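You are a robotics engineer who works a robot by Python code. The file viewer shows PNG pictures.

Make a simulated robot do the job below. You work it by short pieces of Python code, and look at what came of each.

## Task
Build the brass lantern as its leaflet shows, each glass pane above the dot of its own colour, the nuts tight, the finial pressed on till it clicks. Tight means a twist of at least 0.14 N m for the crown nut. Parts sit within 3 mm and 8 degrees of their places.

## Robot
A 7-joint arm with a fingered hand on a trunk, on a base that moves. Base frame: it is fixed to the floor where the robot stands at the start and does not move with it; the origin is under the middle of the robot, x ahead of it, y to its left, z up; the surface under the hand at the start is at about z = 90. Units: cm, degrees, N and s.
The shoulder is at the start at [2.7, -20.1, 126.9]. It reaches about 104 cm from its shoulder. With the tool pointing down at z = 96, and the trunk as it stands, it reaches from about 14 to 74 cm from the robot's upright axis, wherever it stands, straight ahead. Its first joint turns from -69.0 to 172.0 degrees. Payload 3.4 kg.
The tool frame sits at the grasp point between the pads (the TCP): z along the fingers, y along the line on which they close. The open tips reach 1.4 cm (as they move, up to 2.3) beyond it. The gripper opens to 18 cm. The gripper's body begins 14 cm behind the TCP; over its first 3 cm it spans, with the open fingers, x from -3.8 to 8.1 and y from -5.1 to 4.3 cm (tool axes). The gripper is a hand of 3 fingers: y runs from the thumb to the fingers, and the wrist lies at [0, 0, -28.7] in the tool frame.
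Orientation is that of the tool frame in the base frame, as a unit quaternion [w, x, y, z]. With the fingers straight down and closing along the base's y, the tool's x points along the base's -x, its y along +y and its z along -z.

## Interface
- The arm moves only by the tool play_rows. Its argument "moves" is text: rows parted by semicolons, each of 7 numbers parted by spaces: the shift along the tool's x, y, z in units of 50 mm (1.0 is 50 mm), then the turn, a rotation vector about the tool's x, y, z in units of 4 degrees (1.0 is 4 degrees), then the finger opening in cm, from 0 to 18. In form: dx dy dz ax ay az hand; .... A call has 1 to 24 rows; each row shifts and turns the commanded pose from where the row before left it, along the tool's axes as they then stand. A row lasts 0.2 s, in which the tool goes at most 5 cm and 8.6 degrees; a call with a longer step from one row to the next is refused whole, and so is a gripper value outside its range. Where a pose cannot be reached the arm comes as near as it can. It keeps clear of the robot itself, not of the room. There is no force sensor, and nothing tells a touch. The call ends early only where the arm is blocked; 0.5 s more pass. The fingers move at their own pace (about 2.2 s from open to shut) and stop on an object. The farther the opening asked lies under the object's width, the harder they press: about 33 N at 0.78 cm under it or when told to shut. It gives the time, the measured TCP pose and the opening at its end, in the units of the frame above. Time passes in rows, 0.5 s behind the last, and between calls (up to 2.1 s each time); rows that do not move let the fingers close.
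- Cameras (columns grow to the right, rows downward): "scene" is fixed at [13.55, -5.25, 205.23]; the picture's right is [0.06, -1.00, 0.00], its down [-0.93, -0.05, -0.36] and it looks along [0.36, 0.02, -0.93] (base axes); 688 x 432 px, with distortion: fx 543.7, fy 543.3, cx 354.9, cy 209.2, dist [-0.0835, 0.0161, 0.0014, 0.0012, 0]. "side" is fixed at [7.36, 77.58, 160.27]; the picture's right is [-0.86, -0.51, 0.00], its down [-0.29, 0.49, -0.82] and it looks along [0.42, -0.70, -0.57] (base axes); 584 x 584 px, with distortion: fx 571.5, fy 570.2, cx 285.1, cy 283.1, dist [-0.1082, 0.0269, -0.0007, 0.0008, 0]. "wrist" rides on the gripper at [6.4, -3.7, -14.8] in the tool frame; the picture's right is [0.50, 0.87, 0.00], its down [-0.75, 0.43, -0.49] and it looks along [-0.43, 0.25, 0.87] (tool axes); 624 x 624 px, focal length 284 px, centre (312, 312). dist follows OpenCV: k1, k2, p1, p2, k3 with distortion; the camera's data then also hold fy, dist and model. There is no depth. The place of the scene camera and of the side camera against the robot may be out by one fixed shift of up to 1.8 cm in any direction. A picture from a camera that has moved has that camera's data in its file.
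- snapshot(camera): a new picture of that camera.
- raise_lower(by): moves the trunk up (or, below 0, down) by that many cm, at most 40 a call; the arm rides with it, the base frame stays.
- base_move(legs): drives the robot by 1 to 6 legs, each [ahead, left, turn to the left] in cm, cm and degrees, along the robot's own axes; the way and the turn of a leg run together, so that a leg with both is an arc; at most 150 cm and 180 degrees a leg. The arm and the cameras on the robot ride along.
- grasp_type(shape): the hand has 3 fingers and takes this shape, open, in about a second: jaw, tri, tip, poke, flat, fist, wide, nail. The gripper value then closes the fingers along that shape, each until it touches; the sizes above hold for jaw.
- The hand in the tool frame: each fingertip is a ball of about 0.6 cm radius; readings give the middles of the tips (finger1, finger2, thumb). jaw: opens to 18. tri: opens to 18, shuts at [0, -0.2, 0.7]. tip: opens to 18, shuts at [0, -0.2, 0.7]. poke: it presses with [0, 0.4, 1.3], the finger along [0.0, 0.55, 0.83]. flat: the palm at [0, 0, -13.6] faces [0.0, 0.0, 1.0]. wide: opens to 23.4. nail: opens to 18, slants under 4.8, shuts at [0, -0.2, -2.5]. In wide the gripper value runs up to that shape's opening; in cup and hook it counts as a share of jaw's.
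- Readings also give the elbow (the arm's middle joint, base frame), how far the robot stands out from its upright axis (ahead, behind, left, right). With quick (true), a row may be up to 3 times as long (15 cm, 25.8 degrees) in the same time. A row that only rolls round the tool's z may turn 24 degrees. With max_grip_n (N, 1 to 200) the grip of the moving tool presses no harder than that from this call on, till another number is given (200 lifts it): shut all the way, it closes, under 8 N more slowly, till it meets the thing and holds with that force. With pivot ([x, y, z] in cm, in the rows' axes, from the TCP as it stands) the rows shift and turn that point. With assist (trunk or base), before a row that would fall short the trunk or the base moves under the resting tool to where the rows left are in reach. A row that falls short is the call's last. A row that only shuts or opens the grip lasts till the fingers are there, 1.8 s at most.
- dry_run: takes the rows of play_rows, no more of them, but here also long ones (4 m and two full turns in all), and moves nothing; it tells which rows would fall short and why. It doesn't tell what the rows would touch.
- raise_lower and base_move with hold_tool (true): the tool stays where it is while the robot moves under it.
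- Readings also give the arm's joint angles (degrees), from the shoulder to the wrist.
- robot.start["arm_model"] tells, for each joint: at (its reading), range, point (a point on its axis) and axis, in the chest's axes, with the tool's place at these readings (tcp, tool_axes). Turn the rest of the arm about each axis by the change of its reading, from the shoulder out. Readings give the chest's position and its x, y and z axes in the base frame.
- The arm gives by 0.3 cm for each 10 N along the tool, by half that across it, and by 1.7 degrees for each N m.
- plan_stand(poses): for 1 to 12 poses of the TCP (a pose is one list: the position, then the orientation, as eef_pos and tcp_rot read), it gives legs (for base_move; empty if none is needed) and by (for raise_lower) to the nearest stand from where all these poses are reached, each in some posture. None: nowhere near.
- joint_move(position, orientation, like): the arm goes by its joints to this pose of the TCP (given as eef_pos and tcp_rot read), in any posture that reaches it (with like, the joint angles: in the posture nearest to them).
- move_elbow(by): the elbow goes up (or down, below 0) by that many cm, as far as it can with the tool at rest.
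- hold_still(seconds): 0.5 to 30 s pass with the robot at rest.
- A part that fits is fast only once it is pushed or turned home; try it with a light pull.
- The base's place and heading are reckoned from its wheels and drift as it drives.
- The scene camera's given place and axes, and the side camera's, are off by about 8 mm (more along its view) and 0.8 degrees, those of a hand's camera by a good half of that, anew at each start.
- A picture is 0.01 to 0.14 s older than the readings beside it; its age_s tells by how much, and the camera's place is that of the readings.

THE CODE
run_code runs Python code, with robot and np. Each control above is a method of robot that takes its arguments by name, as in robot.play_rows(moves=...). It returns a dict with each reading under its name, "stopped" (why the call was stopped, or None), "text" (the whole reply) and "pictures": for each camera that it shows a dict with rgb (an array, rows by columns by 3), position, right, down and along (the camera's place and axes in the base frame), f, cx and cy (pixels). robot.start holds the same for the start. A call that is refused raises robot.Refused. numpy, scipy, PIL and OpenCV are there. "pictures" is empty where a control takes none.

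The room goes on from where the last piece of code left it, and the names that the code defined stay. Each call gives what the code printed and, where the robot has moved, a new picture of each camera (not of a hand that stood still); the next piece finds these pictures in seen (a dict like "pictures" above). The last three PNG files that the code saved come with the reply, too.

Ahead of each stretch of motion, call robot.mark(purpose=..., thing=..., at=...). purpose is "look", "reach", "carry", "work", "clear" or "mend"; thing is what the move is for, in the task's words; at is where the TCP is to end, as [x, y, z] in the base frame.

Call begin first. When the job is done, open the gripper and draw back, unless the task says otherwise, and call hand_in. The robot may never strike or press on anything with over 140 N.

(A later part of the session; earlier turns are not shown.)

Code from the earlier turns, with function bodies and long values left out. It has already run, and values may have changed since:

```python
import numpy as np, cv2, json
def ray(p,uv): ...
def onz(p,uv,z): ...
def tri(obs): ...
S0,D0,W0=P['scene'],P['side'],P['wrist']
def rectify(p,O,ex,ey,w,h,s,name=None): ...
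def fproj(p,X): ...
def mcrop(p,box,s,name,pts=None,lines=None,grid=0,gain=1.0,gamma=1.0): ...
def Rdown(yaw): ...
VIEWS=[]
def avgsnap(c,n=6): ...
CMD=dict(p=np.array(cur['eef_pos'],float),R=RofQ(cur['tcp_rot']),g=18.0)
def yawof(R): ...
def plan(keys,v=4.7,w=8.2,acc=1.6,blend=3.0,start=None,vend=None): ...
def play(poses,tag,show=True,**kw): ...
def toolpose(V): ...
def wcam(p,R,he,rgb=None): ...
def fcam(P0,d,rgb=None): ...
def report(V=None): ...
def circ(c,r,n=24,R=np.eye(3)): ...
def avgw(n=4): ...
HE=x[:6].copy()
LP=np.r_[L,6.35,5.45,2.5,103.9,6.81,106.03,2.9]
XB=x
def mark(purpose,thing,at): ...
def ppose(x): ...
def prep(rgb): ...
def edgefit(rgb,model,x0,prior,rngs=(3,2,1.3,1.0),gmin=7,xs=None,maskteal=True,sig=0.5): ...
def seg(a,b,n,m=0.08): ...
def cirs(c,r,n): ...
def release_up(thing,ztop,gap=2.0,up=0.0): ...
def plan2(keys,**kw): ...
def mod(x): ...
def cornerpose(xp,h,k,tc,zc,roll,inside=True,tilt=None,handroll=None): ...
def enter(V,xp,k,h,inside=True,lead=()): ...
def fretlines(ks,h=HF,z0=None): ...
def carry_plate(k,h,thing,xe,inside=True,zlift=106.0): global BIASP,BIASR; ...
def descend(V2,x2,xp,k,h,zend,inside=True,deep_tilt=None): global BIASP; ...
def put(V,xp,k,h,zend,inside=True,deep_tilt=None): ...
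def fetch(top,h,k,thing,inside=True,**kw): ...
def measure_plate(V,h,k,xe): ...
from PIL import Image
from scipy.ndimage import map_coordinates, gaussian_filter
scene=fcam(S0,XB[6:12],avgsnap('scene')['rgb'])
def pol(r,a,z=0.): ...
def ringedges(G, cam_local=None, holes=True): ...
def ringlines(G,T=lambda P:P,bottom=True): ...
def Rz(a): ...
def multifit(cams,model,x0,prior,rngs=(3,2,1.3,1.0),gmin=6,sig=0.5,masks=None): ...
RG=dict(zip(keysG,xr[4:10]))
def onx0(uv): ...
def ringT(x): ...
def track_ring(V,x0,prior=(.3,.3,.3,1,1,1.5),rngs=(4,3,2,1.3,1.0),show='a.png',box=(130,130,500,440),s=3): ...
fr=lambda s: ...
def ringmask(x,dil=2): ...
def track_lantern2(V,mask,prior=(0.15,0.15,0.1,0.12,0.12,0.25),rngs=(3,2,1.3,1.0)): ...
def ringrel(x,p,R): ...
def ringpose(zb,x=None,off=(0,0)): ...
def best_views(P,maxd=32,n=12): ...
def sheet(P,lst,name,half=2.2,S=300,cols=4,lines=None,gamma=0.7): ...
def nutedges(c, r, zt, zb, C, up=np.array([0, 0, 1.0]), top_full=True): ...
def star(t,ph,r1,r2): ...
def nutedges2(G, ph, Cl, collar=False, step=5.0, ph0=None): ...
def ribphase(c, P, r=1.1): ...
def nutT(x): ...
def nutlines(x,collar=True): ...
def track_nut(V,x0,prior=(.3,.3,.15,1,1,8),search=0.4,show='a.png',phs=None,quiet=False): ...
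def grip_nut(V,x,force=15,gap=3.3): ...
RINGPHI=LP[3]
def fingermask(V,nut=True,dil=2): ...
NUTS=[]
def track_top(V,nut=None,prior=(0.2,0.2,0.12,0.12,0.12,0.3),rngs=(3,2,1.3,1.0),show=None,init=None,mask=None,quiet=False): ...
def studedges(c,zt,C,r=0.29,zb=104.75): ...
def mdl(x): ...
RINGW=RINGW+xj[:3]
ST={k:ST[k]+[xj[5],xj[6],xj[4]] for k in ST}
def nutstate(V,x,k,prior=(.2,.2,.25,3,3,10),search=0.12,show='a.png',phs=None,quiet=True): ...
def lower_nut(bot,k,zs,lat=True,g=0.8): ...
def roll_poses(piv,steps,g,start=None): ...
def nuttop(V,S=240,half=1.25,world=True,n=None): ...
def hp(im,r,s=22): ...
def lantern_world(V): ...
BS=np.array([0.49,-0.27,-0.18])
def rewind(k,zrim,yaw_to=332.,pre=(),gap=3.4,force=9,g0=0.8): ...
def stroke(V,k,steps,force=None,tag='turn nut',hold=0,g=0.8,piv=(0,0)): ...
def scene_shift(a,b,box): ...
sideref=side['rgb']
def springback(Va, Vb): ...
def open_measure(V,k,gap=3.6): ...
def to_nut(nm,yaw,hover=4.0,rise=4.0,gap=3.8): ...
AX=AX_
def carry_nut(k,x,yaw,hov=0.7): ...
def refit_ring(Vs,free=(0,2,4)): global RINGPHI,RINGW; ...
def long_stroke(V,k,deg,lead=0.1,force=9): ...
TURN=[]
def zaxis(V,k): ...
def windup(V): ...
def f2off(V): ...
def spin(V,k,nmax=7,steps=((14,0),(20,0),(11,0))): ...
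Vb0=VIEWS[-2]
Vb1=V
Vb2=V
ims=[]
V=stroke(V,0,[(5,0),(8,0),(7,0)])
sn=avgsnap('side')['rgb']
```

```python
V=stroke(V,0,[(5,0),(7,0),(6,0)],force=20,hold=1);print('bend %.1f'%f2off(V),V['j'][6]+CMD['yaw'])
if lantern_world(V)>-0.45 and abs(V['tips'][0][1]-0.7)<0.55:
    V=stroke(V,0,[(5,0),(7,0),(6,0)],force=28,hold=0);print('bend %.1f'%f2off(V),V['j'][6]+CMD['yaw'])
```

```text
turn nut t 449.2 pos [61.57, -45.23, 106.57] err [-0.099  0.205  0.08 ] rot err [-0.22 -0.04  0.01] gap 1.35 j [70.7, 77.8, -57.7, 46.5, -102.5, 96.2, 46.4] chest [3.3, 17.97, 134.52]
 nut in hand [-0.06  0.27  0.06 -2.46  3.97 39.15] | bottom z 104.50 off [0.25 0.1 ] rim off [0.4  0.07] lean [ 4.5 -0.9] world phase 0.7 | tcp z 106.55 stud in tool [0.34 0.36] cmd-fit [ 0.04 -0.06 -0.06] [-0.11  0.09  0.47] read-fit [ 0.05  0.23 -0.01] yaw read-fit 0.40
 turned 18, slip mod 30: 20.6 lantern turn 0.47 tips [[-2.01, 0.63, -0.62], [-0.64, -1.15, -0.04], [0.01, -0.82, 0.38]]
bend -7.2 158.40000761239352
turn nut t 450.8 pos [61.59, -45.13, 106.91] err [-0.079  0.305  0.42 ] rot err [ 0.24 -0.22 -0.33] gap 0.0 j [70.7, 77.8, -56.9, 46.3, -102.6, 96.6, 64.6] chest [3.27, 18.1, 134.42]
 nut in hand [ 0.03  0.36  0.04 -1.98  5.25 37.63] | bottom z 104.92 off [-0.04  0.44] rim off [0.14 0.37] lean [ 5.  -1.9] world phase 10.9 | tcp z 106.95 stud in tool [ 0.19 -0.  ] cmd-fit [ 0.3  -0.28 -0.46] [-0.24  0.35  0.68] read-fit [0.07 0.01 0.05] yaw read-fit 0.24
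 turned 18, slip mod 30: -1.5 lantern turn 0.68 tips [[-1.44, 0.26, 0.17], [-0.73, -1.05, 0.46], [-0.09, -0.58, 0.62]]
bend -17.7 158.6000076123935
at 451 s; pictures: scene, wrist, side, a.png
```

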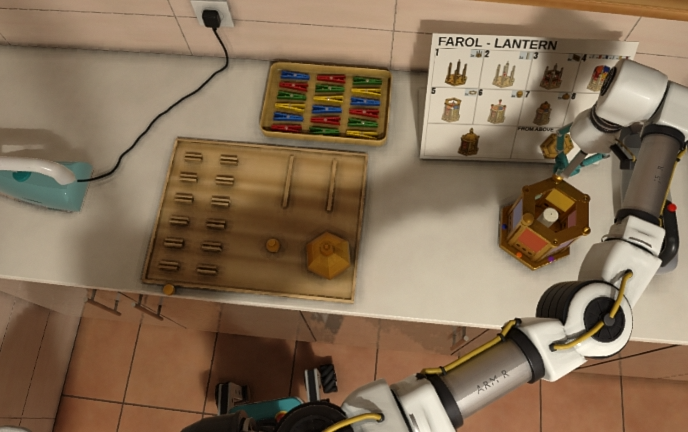

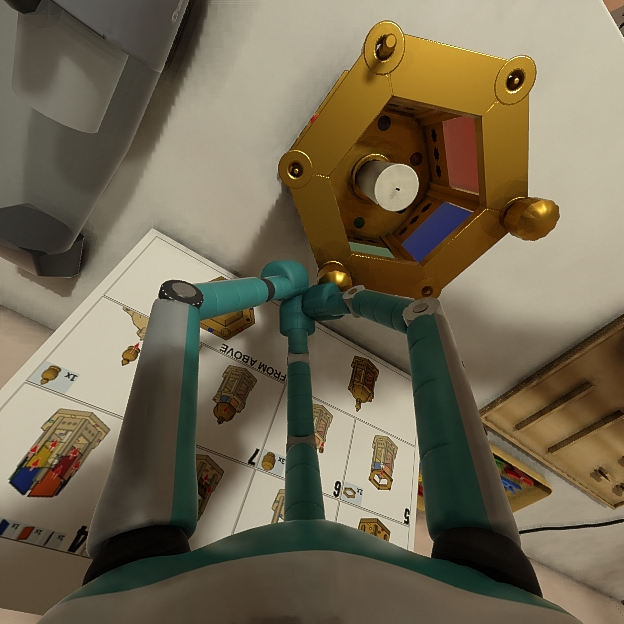

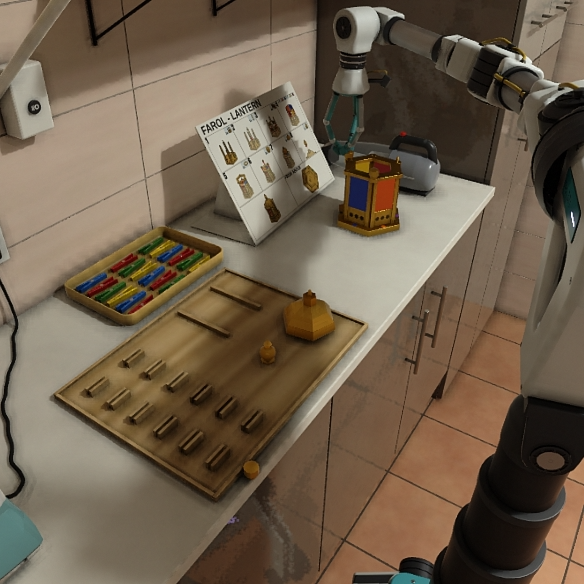

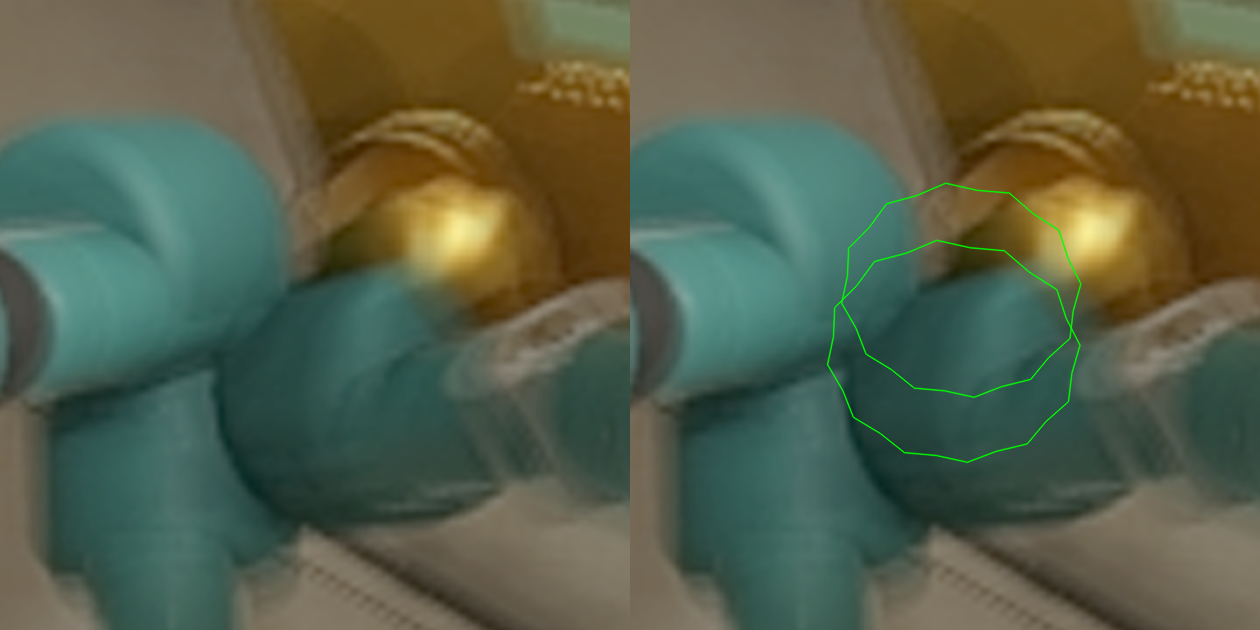

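```python
s1=avgsnap('side',4);s2=avgsnap('scene',4);w=[robot.snapshot(camera='wrist') for _ in range(3)]
print([np.abs(w[i]['pictures']['wrist']['rgb'].astype(float)-w[i+1]['pictures']['wrist']['rgb']).mean() for i in range(2)])
print(w[-1]['text'])
Image.fromarray(np.hstack([VIEWS[-2]['wrist']['rgb'],w[-1]['pictures']['wrist']['rgb']])).save('a.png')
Image.fromarray(np.hstack([mcrop(dict(s1,rgb=r),(320,110,420,245),6,None) for r in (sn,s1['rgb'])])).save('b.png')
Image.fromarray(np.hstack([mcrop(dict(s2,rgb=r),(485,140,615,280),5,None) for r in (VIEWS[-3]['scene']['rgb'] if 'scene' in VIEWS[-3] else scene['rgb'],s2['rgb'])])).save('c.png')
```

```text
side diff 0.8232440811284168
scene diff 0.8540275983347688
[np.float64(1.39588469756739), np.float64(2.9388842661078236)]
taken
at 452 s; pictures: a.png, b.png, c.png
```

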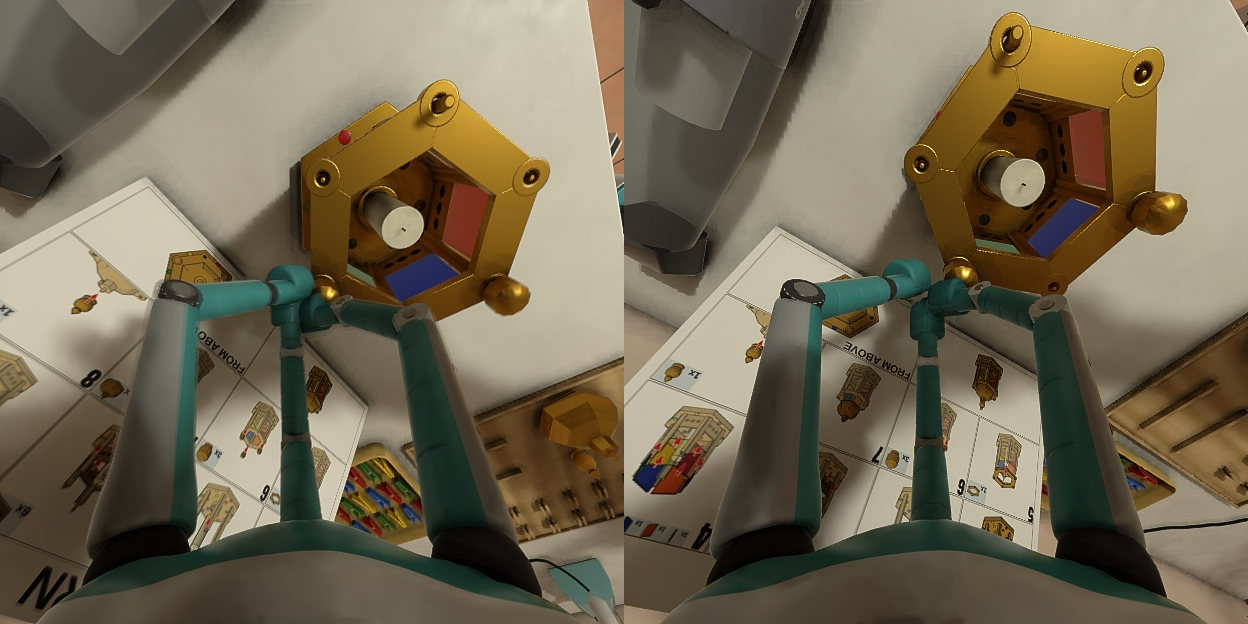

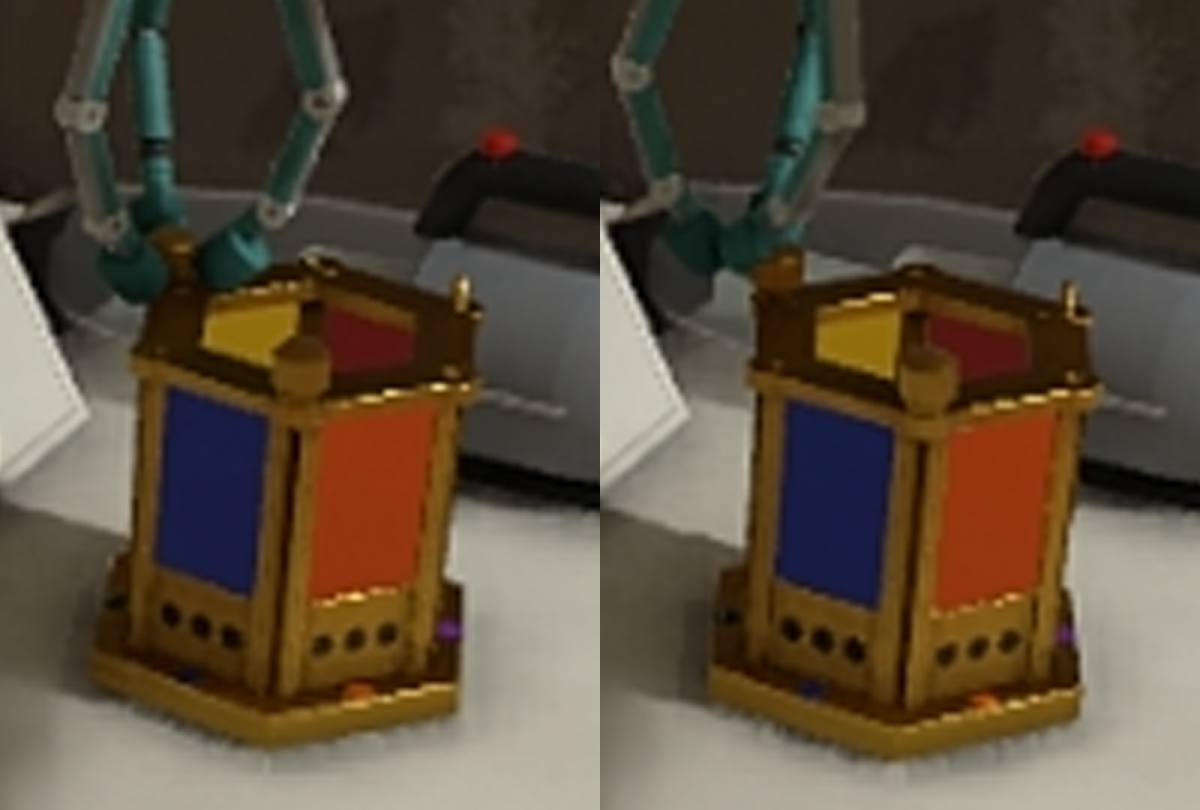

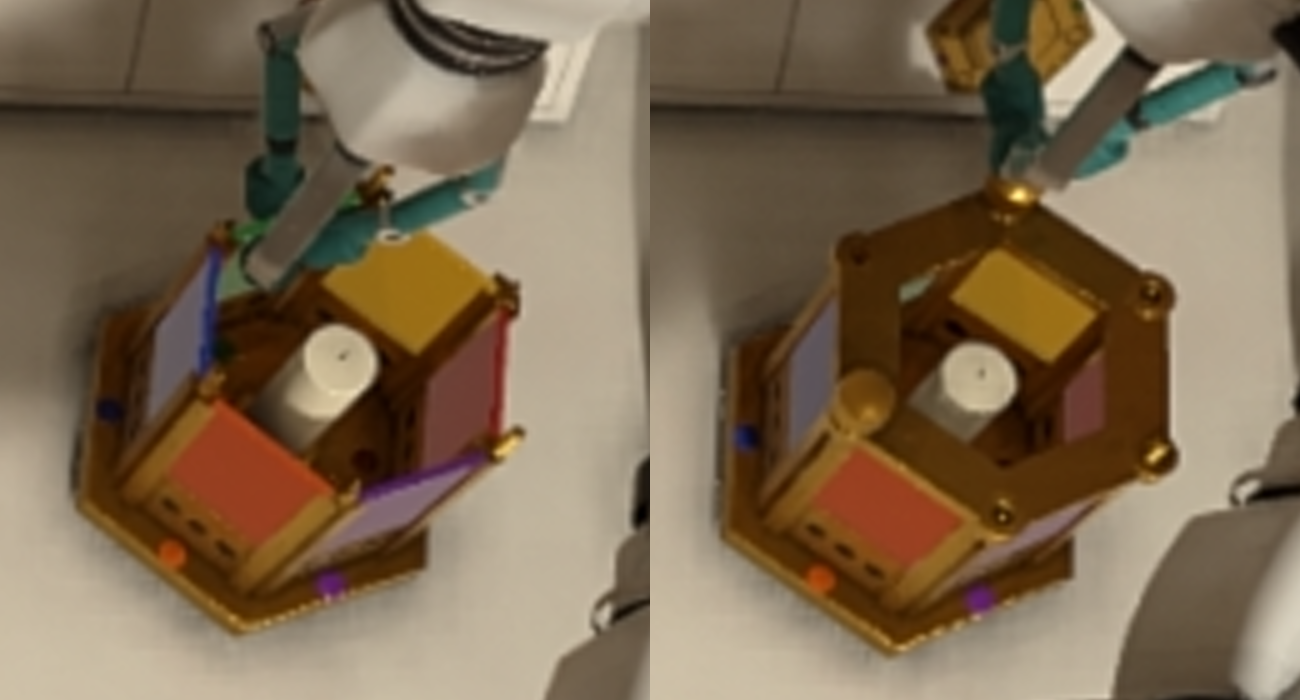

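```python
mark('mend','nut',np.r_[ST[0][:2],110.0])
P=CMD['p'].copy();Rc=CMD['R']
ps=[(P+[0,0,dz],Rc,g) for dz,g in ((0.4,0.8),(1.1,0.8),(1.9,0.8),(2.6,1.6),(3.1,3.0),(3.4,3.8),(3.4,3.8))]
V=play(ps,'lift off',max_grip_n=9);V['wrist']['rgb']=avgw(6);print(V['tips'].tolist())
def move_lantern(dx,dy,dphi):
    global LP,RINGW,RINGPHI,ST
    c0=np.r_[LP[:2],0];Rr=Rz(dphi);f=lambda P:(P-c0)@Rr.T+c0+[dx,dy,0]
    RINGW=f(RINGW);ST={k:f(v) for k,v in ST.items()};RINGPHI+=dphi;LP=LP.copy();LP[0]+=dx;LP[1]+=dy;LP[3]+=dphi
def relocate(V,rng=2.0,arng=10):
    p0,R0=toolpose(V);p1=V['cmd']['p']-BS-V['cmd']['R']@np.r_[AX,0];p0=(p0+p1)/2
    c=wcam(p0,R0,HE,V['wrist']['rgb']);im,_=prep(c['rgb']);g=np.sqrt(sum(gaussian_filter(im[...,i],1.5,order=(0,1))**2+gaussian_filter(im[...,i],1.5,order=(1,0))**2 for i in range(3)));g=np.minimum(g,15)
    A,_=ringedges(RG,None);mk=fingermask(V,None);best=[]
    for da in np.arange(-arng,arng+.1,1.):
        A0=A@Rz(RINGPHI+da).T+RINGW
        for dx in np.arange(-rng,rng+.01,.1):
            for dy in np.arange(-rng,rng+.01,.1):
                uv=fproj(c,A0+[dx,dy,0]);ij=np.clip(uv.round().astype(int),0,623);ok=~mk(uv)
                best.append((g[ij[:,1],ij[:,0]][ok].mean(),dx,dy,da))
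    best.sort(reverse=True);print(np.round(best[:3],2));move_lantern(*best[0][1:])
    for i in range(2):
        p,R=track_top(V,None,init=(p0,R0),prior=(.3,.3,.12,.12,.12,1.5),quiet=True)
        da=(yawof(R0)-yawof(R)+180)%360-180;cL=np.r_[LP[:2],0];cn=Rz(da)@(cL-p)+p0
        move_lantern(cn[0]-cL[0],cn[1]-cL[1],da)
    track_top(V,None,init=(p0,R0),show='b.png');print('lantern now',LP[:4].round(2),{k:v.round(2) for k,v in ST.items()})
LPold=LP.copy();relocate(V);print('moved',(LP-LPold)[[0,1,3]].round(2))
```

```text
lift off t 453.8 pos [61.26, -45.15, 109.92] err [-0.409  0.285  0.03 ] rot err [ 0.11  0.12 -0.33] gap 4.16 j [74.9, 77.5, -56.1, 46.4, -105.8, 101.0, 64.3] chest [3.24, 17.96, 134.46]
[[3.26, 1.73, 0.86], [-2.25, 1.26, 0.7], [-0.03, -2.47, 0.72]]
[[11.71 -2.    0.5   3.  ]
 [11.49 -2.    0.4   3.  ]
 [11.26 -2.    0.4   2.  ]]
top: n 195 / 208 med 0.20 p [ 61.1  -45.14 110.05] yaw 93.70 sd [0.01 0.01 0.02 0.05 0.05 0.05] cmd-fit [ 0.57 -0.29 -0.16] [-0.15 -0.3   0.3 ] read-fit [0.02 0.03 0.06]
lantern now [ 52.29 -43.52  91.89  22.9 ] {0: array([ 59.1 , -44.36, 106.06]), 2: array([ 49.64, -37.24, 106.06]), 4: array([ 48.18, -48.94, 106.06])}
moved [-2.13  0.45  2.92]
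at 454 s; pictures: scene, wrist, side, b.png
```

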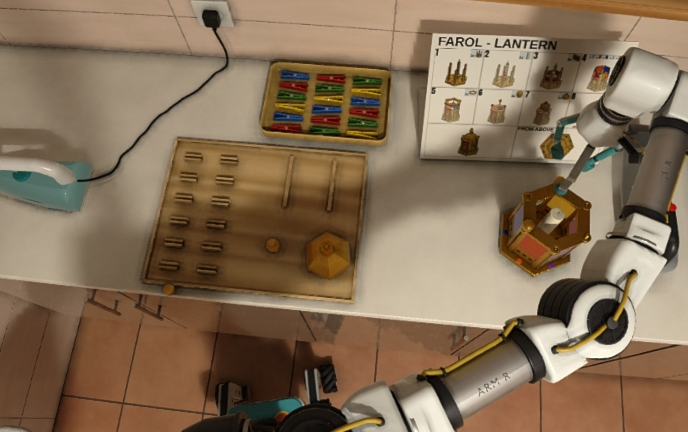

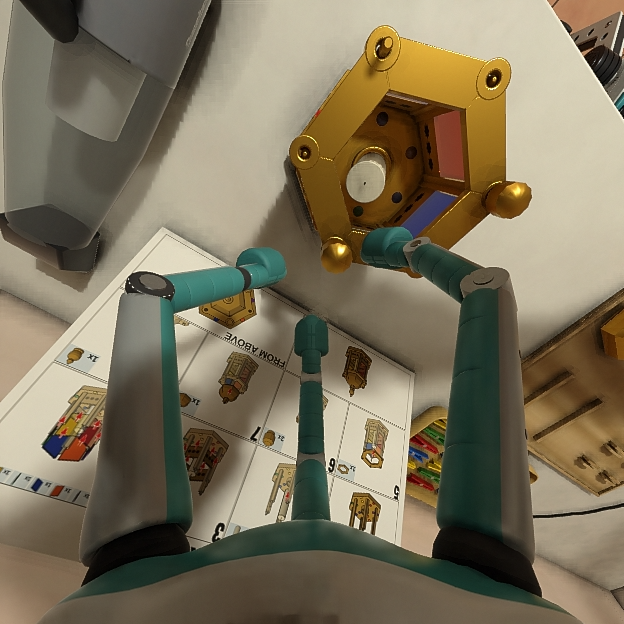

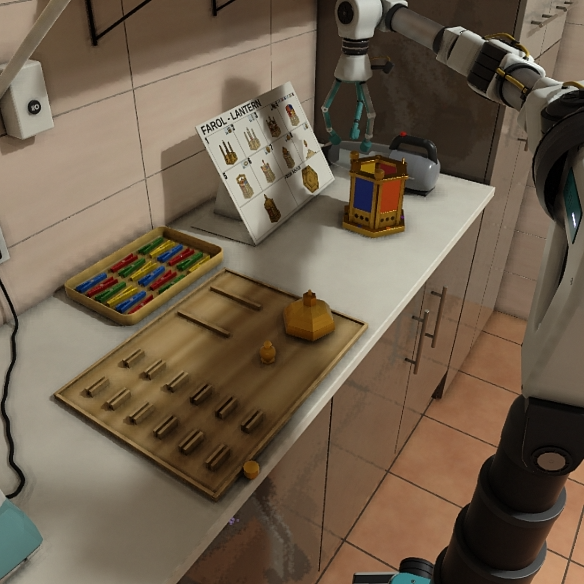

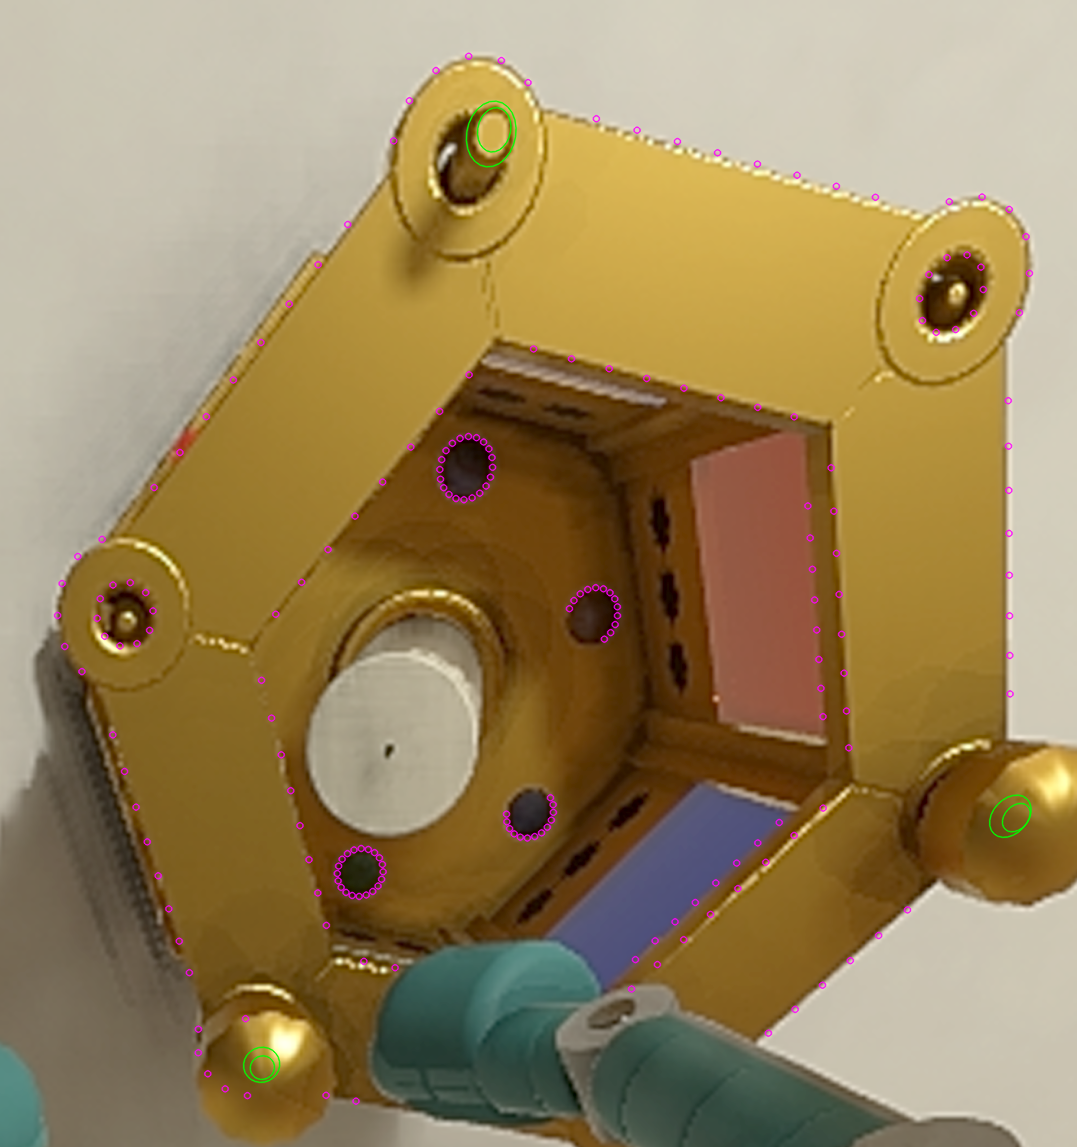

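```python
print(V['tips'].tolist())
w=[robot.snapshot(camera='wrist')['pictures']['wrist']['rgb'].astype(float) for _ in range(3)];print(np.abs(w[0]-w[2]).mean())
V['wrist']['rgb']=avgw(8);Vm=V
p,R=track_top(V,None)
c=wcam(p,R,HE,V['wrist']['rgb'])
scene=fcam(S0,XB[6:12],avgsnap('scene')['rgb']);side=fcam(D0,XB[12:18],avgsnap('side')['rgb'])
L=[circ(np.r_[LP[:2],z],1.5) for z in (101.8,93.2)]+[circ(np.r_[LP[:2],93.2],1.9)]
mcrop(c,(320,115,430,225),10,'a.png',lines=L,grid=10,gamma=0.7)
mcrop(scene,(505,180,595,270),12,'b.png',lines=L,grid=10,gamma=0.7)
mcrop(side,(335,145,415,245),11,'c.png',lines=L,gamma=0.7)
for n in ('CAND','cand','CANDLE'): print(n,globals().get(n))
```

```text
[[3.26, 1.73, 0.86], [-2.25, 1.26, 0.7], [-0.03, -2.47, 0.72]]
1.9467370014245013
top: n 195 / 209 med 0.21 p [ 61.1  -45.14 110.05] yaw 93.70 sd [0.01 0.01 0.02 0.05 0.05 0.05] cmd-fit [ 0.57 -0.29 -0.16] [-0.15 -0.29  0.3 ] read-fit [0.02 0.03 0.05]
scene diff 0.85368104902383
side diff 0.8225149731031463
CAND None
cand None
CANDLE None
at 454 s; pictures: a.png, b.png, c.png
```

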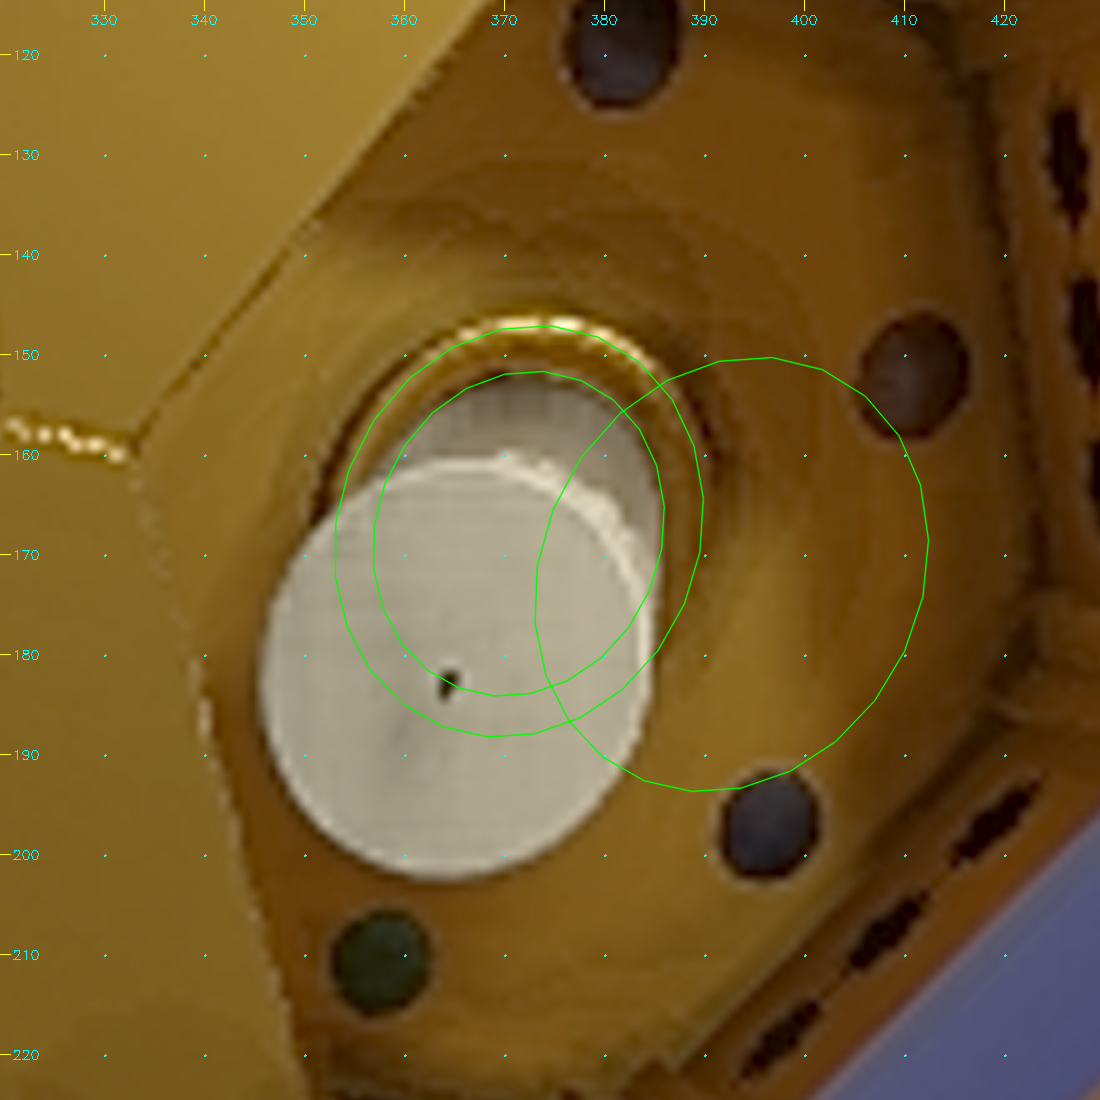

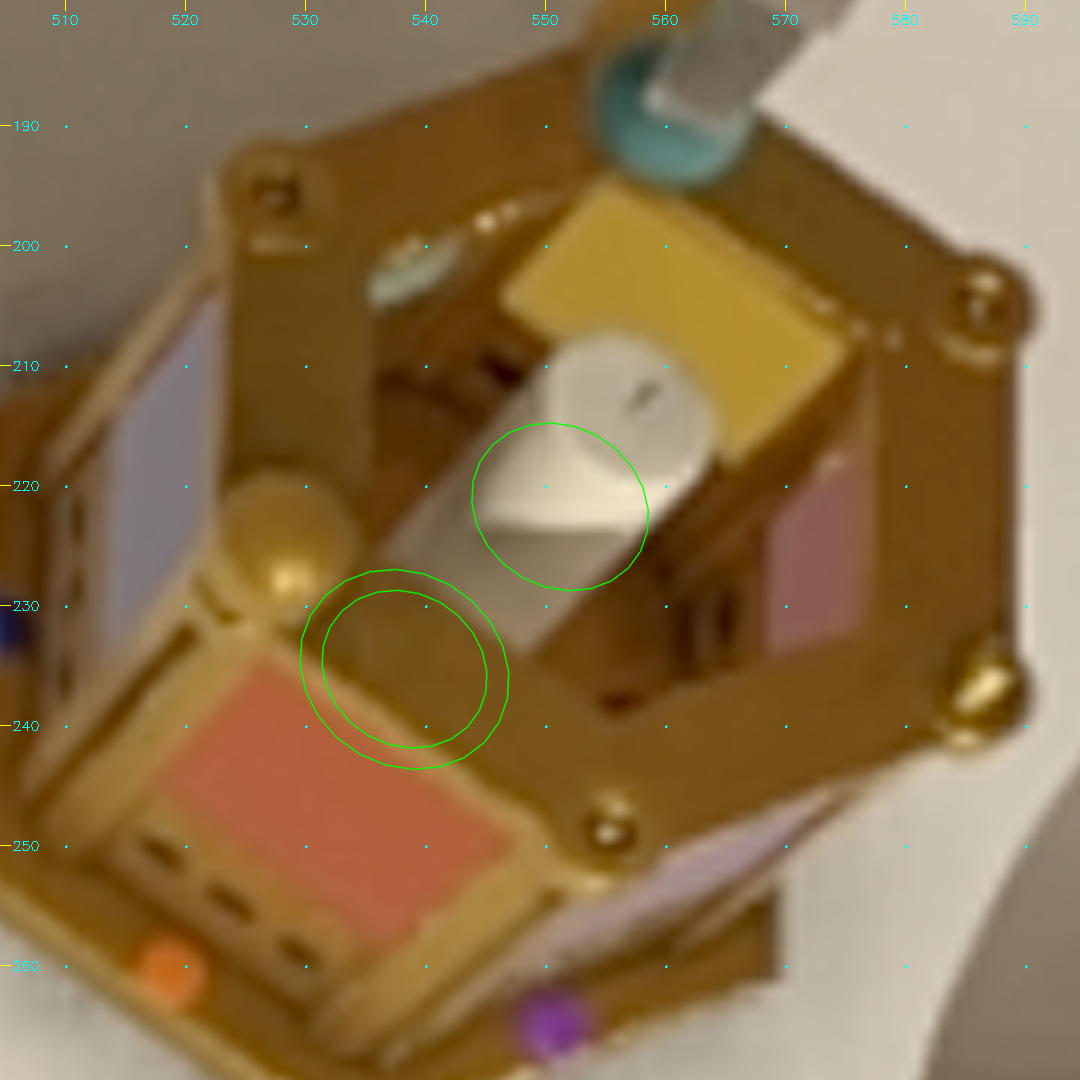

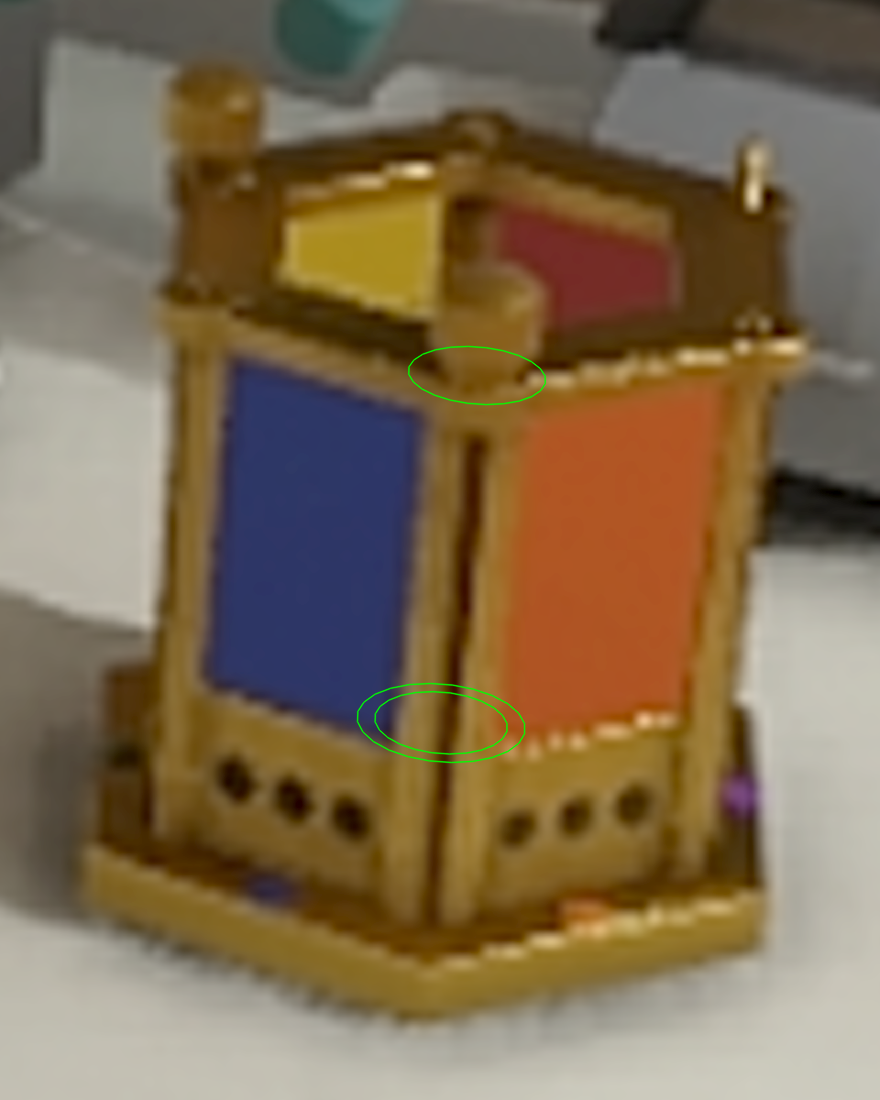

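```python
import inspect
if 0 not in NUTS: NUTS.append(0)
print(NUTS)
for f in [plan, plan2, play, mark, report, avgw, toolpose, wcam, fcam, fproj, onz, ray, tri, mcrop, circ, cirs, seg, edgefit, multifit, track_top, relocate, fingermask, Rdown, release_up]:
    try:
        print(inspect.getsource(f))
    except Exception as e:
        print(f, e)
```

```text
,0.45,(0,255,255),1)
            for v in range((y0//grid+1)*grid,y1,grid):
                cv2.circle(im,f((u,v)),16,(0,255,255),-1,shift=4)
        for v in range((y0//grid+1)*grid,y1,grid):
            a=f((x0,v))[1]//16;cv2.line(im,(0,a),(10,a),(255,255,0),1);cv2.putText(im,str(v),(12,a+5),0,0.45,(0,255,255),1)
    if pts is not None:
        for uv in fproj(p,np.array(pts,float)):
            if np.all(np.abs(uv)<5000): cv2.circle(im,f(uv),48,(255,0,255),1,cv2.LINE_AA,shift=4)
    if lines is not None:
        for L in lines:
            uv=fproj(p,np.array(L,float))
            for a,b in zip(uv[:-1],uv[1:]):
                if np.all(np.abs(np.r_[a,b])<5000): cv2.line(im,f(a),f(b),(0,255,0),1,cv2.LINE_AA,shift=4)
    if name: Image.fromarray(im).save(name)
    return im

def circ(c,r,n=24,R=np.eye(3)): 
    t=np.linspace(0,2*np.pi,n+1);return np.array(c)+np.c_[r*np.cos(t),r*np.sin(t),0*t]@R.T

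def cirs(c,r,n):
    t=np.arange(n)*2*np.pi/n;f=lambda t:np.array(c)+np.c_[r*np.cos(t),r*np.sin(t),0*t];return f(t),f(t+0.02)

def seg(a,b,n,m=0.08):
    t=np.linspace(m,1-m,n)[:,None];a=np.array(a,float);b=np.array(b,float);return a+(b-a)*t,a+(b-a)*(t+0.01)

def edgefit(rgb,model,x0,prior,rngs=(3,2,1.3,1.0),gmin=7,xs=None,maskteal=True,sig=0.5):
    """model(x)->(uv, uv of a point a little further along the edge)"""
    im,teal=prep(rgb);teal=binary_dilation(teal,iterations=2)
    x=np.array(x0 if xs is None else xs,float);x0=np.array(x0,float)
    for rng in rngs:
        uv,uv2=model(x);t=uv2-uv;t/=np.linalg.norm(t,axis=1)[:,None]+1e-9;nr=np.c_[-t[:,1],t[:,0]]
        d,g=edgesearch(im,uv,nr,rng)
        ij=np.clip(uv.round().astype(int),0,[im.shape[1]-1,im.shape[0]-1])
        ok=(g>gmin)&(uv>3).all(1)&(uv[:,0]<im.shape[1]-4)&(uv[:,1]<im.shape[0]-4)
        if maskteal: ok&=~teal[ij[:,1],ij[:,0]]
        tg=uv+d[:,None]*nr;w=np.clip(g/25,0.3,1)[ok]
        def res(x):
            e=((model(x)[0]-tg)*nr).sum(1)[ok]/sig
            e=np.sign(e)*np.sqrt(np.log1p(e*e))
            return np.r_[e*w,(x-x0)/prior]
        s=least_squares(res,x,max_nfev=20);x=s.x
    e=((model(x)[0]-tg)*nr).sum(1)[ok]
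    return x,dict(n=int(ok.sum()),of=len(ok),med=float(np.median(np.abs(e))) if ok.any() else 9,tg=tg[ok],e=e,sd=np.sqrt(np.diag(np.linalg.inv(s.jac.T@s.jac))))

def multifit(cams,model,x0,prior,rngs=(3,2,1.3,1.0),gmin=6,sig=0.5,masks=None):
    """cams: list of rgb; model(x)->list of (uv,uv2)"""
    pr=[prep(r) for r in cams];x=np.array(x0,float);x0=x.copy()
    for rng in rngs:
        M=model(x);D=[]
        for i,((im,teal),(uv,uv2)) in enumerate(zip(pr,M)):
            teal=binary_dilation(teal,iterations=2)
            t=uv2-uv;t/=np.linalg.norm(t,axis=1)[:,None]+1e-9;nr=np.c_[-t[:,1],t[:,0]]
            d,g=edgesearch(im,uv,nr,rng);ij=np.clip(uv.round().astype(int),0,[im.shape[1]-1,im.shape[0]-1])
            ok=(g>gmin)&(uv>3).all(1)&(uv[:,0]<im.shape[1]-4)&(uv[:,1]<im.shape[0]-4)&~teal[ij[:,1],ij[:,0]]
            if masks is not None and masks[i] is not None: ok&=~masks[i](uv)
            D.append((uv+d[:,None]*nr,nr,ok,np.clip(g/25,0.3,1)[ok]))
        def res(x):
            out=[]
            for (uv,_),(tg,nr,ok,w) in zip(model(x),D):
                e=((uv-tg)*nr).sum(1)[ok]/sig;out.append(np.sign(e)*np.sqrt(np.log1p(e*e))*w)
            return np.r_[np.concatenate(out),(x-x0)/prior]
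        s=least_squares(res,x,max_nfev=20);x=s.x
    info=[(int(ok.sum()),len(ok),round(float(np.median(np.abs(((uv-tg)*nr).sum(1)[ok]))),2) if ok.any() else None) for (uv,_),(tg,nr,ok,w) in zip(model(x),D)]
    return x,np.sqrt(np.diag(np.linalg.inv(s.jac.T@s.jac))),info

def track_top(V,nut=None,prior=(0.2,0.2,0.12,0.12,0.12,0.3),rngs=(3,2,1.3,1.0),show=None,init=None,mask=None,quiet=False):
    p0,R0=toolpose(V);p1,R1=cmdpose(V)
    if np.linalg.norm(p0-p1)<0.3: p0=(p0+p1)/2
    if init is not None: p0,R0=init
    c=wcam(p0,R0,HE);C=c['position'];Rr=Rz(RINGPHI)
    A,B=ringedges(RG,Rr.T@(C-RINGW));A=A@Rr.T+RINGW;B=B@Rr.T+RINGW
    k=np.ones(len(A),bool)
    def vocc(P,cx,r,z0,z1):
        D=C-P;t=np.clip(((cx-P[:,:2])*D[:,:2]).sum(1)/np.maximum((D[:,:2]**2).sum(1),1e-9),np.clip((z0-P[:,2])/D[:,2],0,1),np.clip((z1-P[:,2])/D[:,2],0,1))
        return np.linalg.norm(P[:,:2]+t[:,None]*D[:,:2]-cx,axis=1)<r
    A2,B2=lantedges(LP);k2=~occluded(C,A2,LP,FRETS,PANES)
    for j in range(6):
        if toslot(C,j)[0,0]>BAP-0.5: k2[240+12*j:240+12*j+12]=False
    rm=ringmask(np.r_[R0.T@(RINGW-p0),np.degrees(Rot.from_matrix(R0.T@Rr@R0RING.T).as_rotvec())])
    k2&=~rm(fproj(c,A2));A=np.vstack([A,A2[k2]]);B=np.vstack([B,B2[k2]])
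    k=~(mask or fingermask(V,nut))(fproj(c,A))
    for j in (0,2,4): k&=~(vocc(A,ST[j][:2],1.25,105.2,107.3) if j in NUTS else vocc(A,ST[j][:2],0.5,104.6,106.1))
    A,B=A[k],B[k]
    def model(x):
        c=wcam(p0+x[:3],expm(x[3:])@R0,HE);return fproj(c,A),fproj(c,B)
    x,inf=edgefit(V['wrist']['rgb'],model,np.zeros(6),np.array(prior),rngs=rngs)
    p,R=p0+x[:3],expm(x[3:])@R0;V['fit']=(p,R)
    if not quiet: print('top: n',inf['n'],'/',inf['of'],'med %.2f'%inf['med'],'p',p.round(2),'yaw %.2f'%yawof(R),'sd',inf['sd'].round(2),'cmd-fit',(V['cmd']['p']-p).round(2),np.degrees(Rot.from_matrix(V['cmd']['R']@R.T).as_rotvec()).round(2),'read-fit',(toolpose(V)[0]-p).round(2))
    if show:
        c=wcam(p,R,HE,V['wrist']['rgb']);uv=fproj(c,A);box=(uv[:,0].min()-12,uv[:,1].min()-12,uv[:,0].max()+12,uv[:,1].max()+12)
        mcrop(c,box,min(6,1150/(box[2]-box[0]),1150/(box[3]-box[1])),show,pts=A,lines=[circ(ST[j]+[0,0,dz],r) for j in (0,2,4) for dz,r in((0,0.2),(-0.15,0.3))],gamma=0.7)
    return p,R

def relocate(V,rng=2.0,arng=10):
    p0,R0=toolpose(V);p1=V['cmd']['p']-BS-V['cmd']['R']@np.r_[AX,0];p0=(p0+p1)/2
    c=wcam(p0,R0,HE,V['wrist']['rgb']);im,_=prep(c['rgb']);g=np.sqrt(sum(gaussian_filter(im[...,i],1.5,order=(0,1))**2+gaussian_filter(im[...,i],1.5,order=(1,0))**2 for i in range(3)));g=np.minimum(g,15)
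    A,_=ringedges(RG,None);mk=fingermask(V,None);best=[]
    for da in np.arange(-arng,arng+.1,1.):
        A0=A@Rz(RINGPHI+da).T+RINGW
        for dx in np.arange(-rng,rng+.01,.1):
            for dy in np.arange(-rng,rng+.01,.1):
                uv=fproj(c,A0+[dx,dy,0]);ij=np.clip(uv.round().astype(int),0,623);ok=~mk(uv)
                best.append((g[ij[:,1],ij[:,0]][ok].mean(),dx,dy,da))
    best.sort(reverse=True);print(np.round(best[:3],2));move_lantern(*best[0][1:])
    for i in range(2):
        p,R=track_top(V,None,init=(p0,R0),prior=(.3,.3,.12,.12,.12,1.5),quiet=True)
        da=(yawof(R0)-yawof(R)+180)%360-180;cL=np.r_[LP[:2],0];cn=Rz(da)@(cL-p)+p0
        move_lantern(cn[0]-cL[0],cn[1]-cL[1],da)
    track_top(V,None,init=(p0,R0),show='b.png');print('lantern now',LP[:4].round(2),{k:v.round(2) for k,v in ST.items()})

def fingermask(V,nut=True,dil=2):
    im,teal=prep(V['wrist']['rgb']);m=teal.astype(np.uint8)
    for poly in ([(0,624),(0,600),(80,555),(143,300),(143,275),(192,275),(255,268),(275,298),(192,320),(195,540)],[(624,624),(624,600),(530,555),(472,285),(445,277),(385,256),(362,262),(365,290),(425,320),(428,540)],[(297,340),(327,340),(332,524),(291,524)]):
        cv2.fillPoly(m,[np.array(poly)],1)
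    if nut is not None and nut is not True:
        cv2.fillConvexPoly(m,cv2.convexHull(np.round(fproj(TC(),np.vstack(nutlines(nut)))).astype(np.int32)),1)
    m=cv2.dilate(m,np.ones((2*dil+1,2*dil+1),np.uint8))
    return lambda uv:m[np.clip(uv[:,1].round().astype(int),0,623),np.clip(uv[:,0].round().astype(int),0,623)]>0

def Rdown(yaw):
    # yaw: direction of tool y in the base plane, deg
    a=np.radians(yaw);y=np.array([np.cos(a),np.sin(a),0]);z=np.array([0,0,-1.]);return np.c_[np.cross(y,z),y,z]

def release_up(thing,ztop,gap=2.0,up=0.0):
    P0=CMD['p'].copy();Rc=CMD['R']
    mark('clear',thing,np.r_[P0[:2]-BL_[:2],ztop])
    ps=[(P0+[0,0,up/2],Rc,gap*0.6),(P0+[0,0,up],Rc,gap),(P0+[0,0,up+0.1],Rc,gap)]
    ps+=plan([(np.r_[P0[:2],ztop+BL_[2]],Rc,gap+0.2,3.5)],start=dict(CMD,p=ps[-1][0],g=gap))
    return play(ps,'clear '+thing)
at 454 s; pictures: none, as the robot has not moved
```

```python
Sc=fcam(S0,XB[6:12],avgsnap('scene')['rgb']);Sd=fcam(D0,XB[12:18],avgsnap('side')['rgb'])
cw=wcam(*V['fit'],HE,V['wrist']['rgb'])
cx,cy=LP[:2]
L=[circ([cx,cy,101.8],1.5),circ([cx,cy,93.2],1.9)]
a=mcrop(cw,(300,110,470,280),6,'a.png',lines=L,gamma=0.7)
uv=fproj(Sc,np.array([[cx,cy,99]]))[0];print(uv)
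b=mcrop(Sc,(uv[0]-55,uv[1]-55,uv[0]+55,uv[1]+55),9,'b.png',lines=L,gamma=0.7)
uv=fproj(Sd,np.array([[cx,cy,99]]))[0];print(uv)
c=mcrop(Sd,(uv[0]-50,uv[1]-55,uv[0]+50,uv[1]+55),9,'c.png',lines=L,gamma=0.7)
```

```text
scene diff 0.8556201550387597
side diff 0.8244139769812973
[546.758 226.32 ]
[376.781 189.121]
at 454 s; pictures: a.png, b.png, c.png
```

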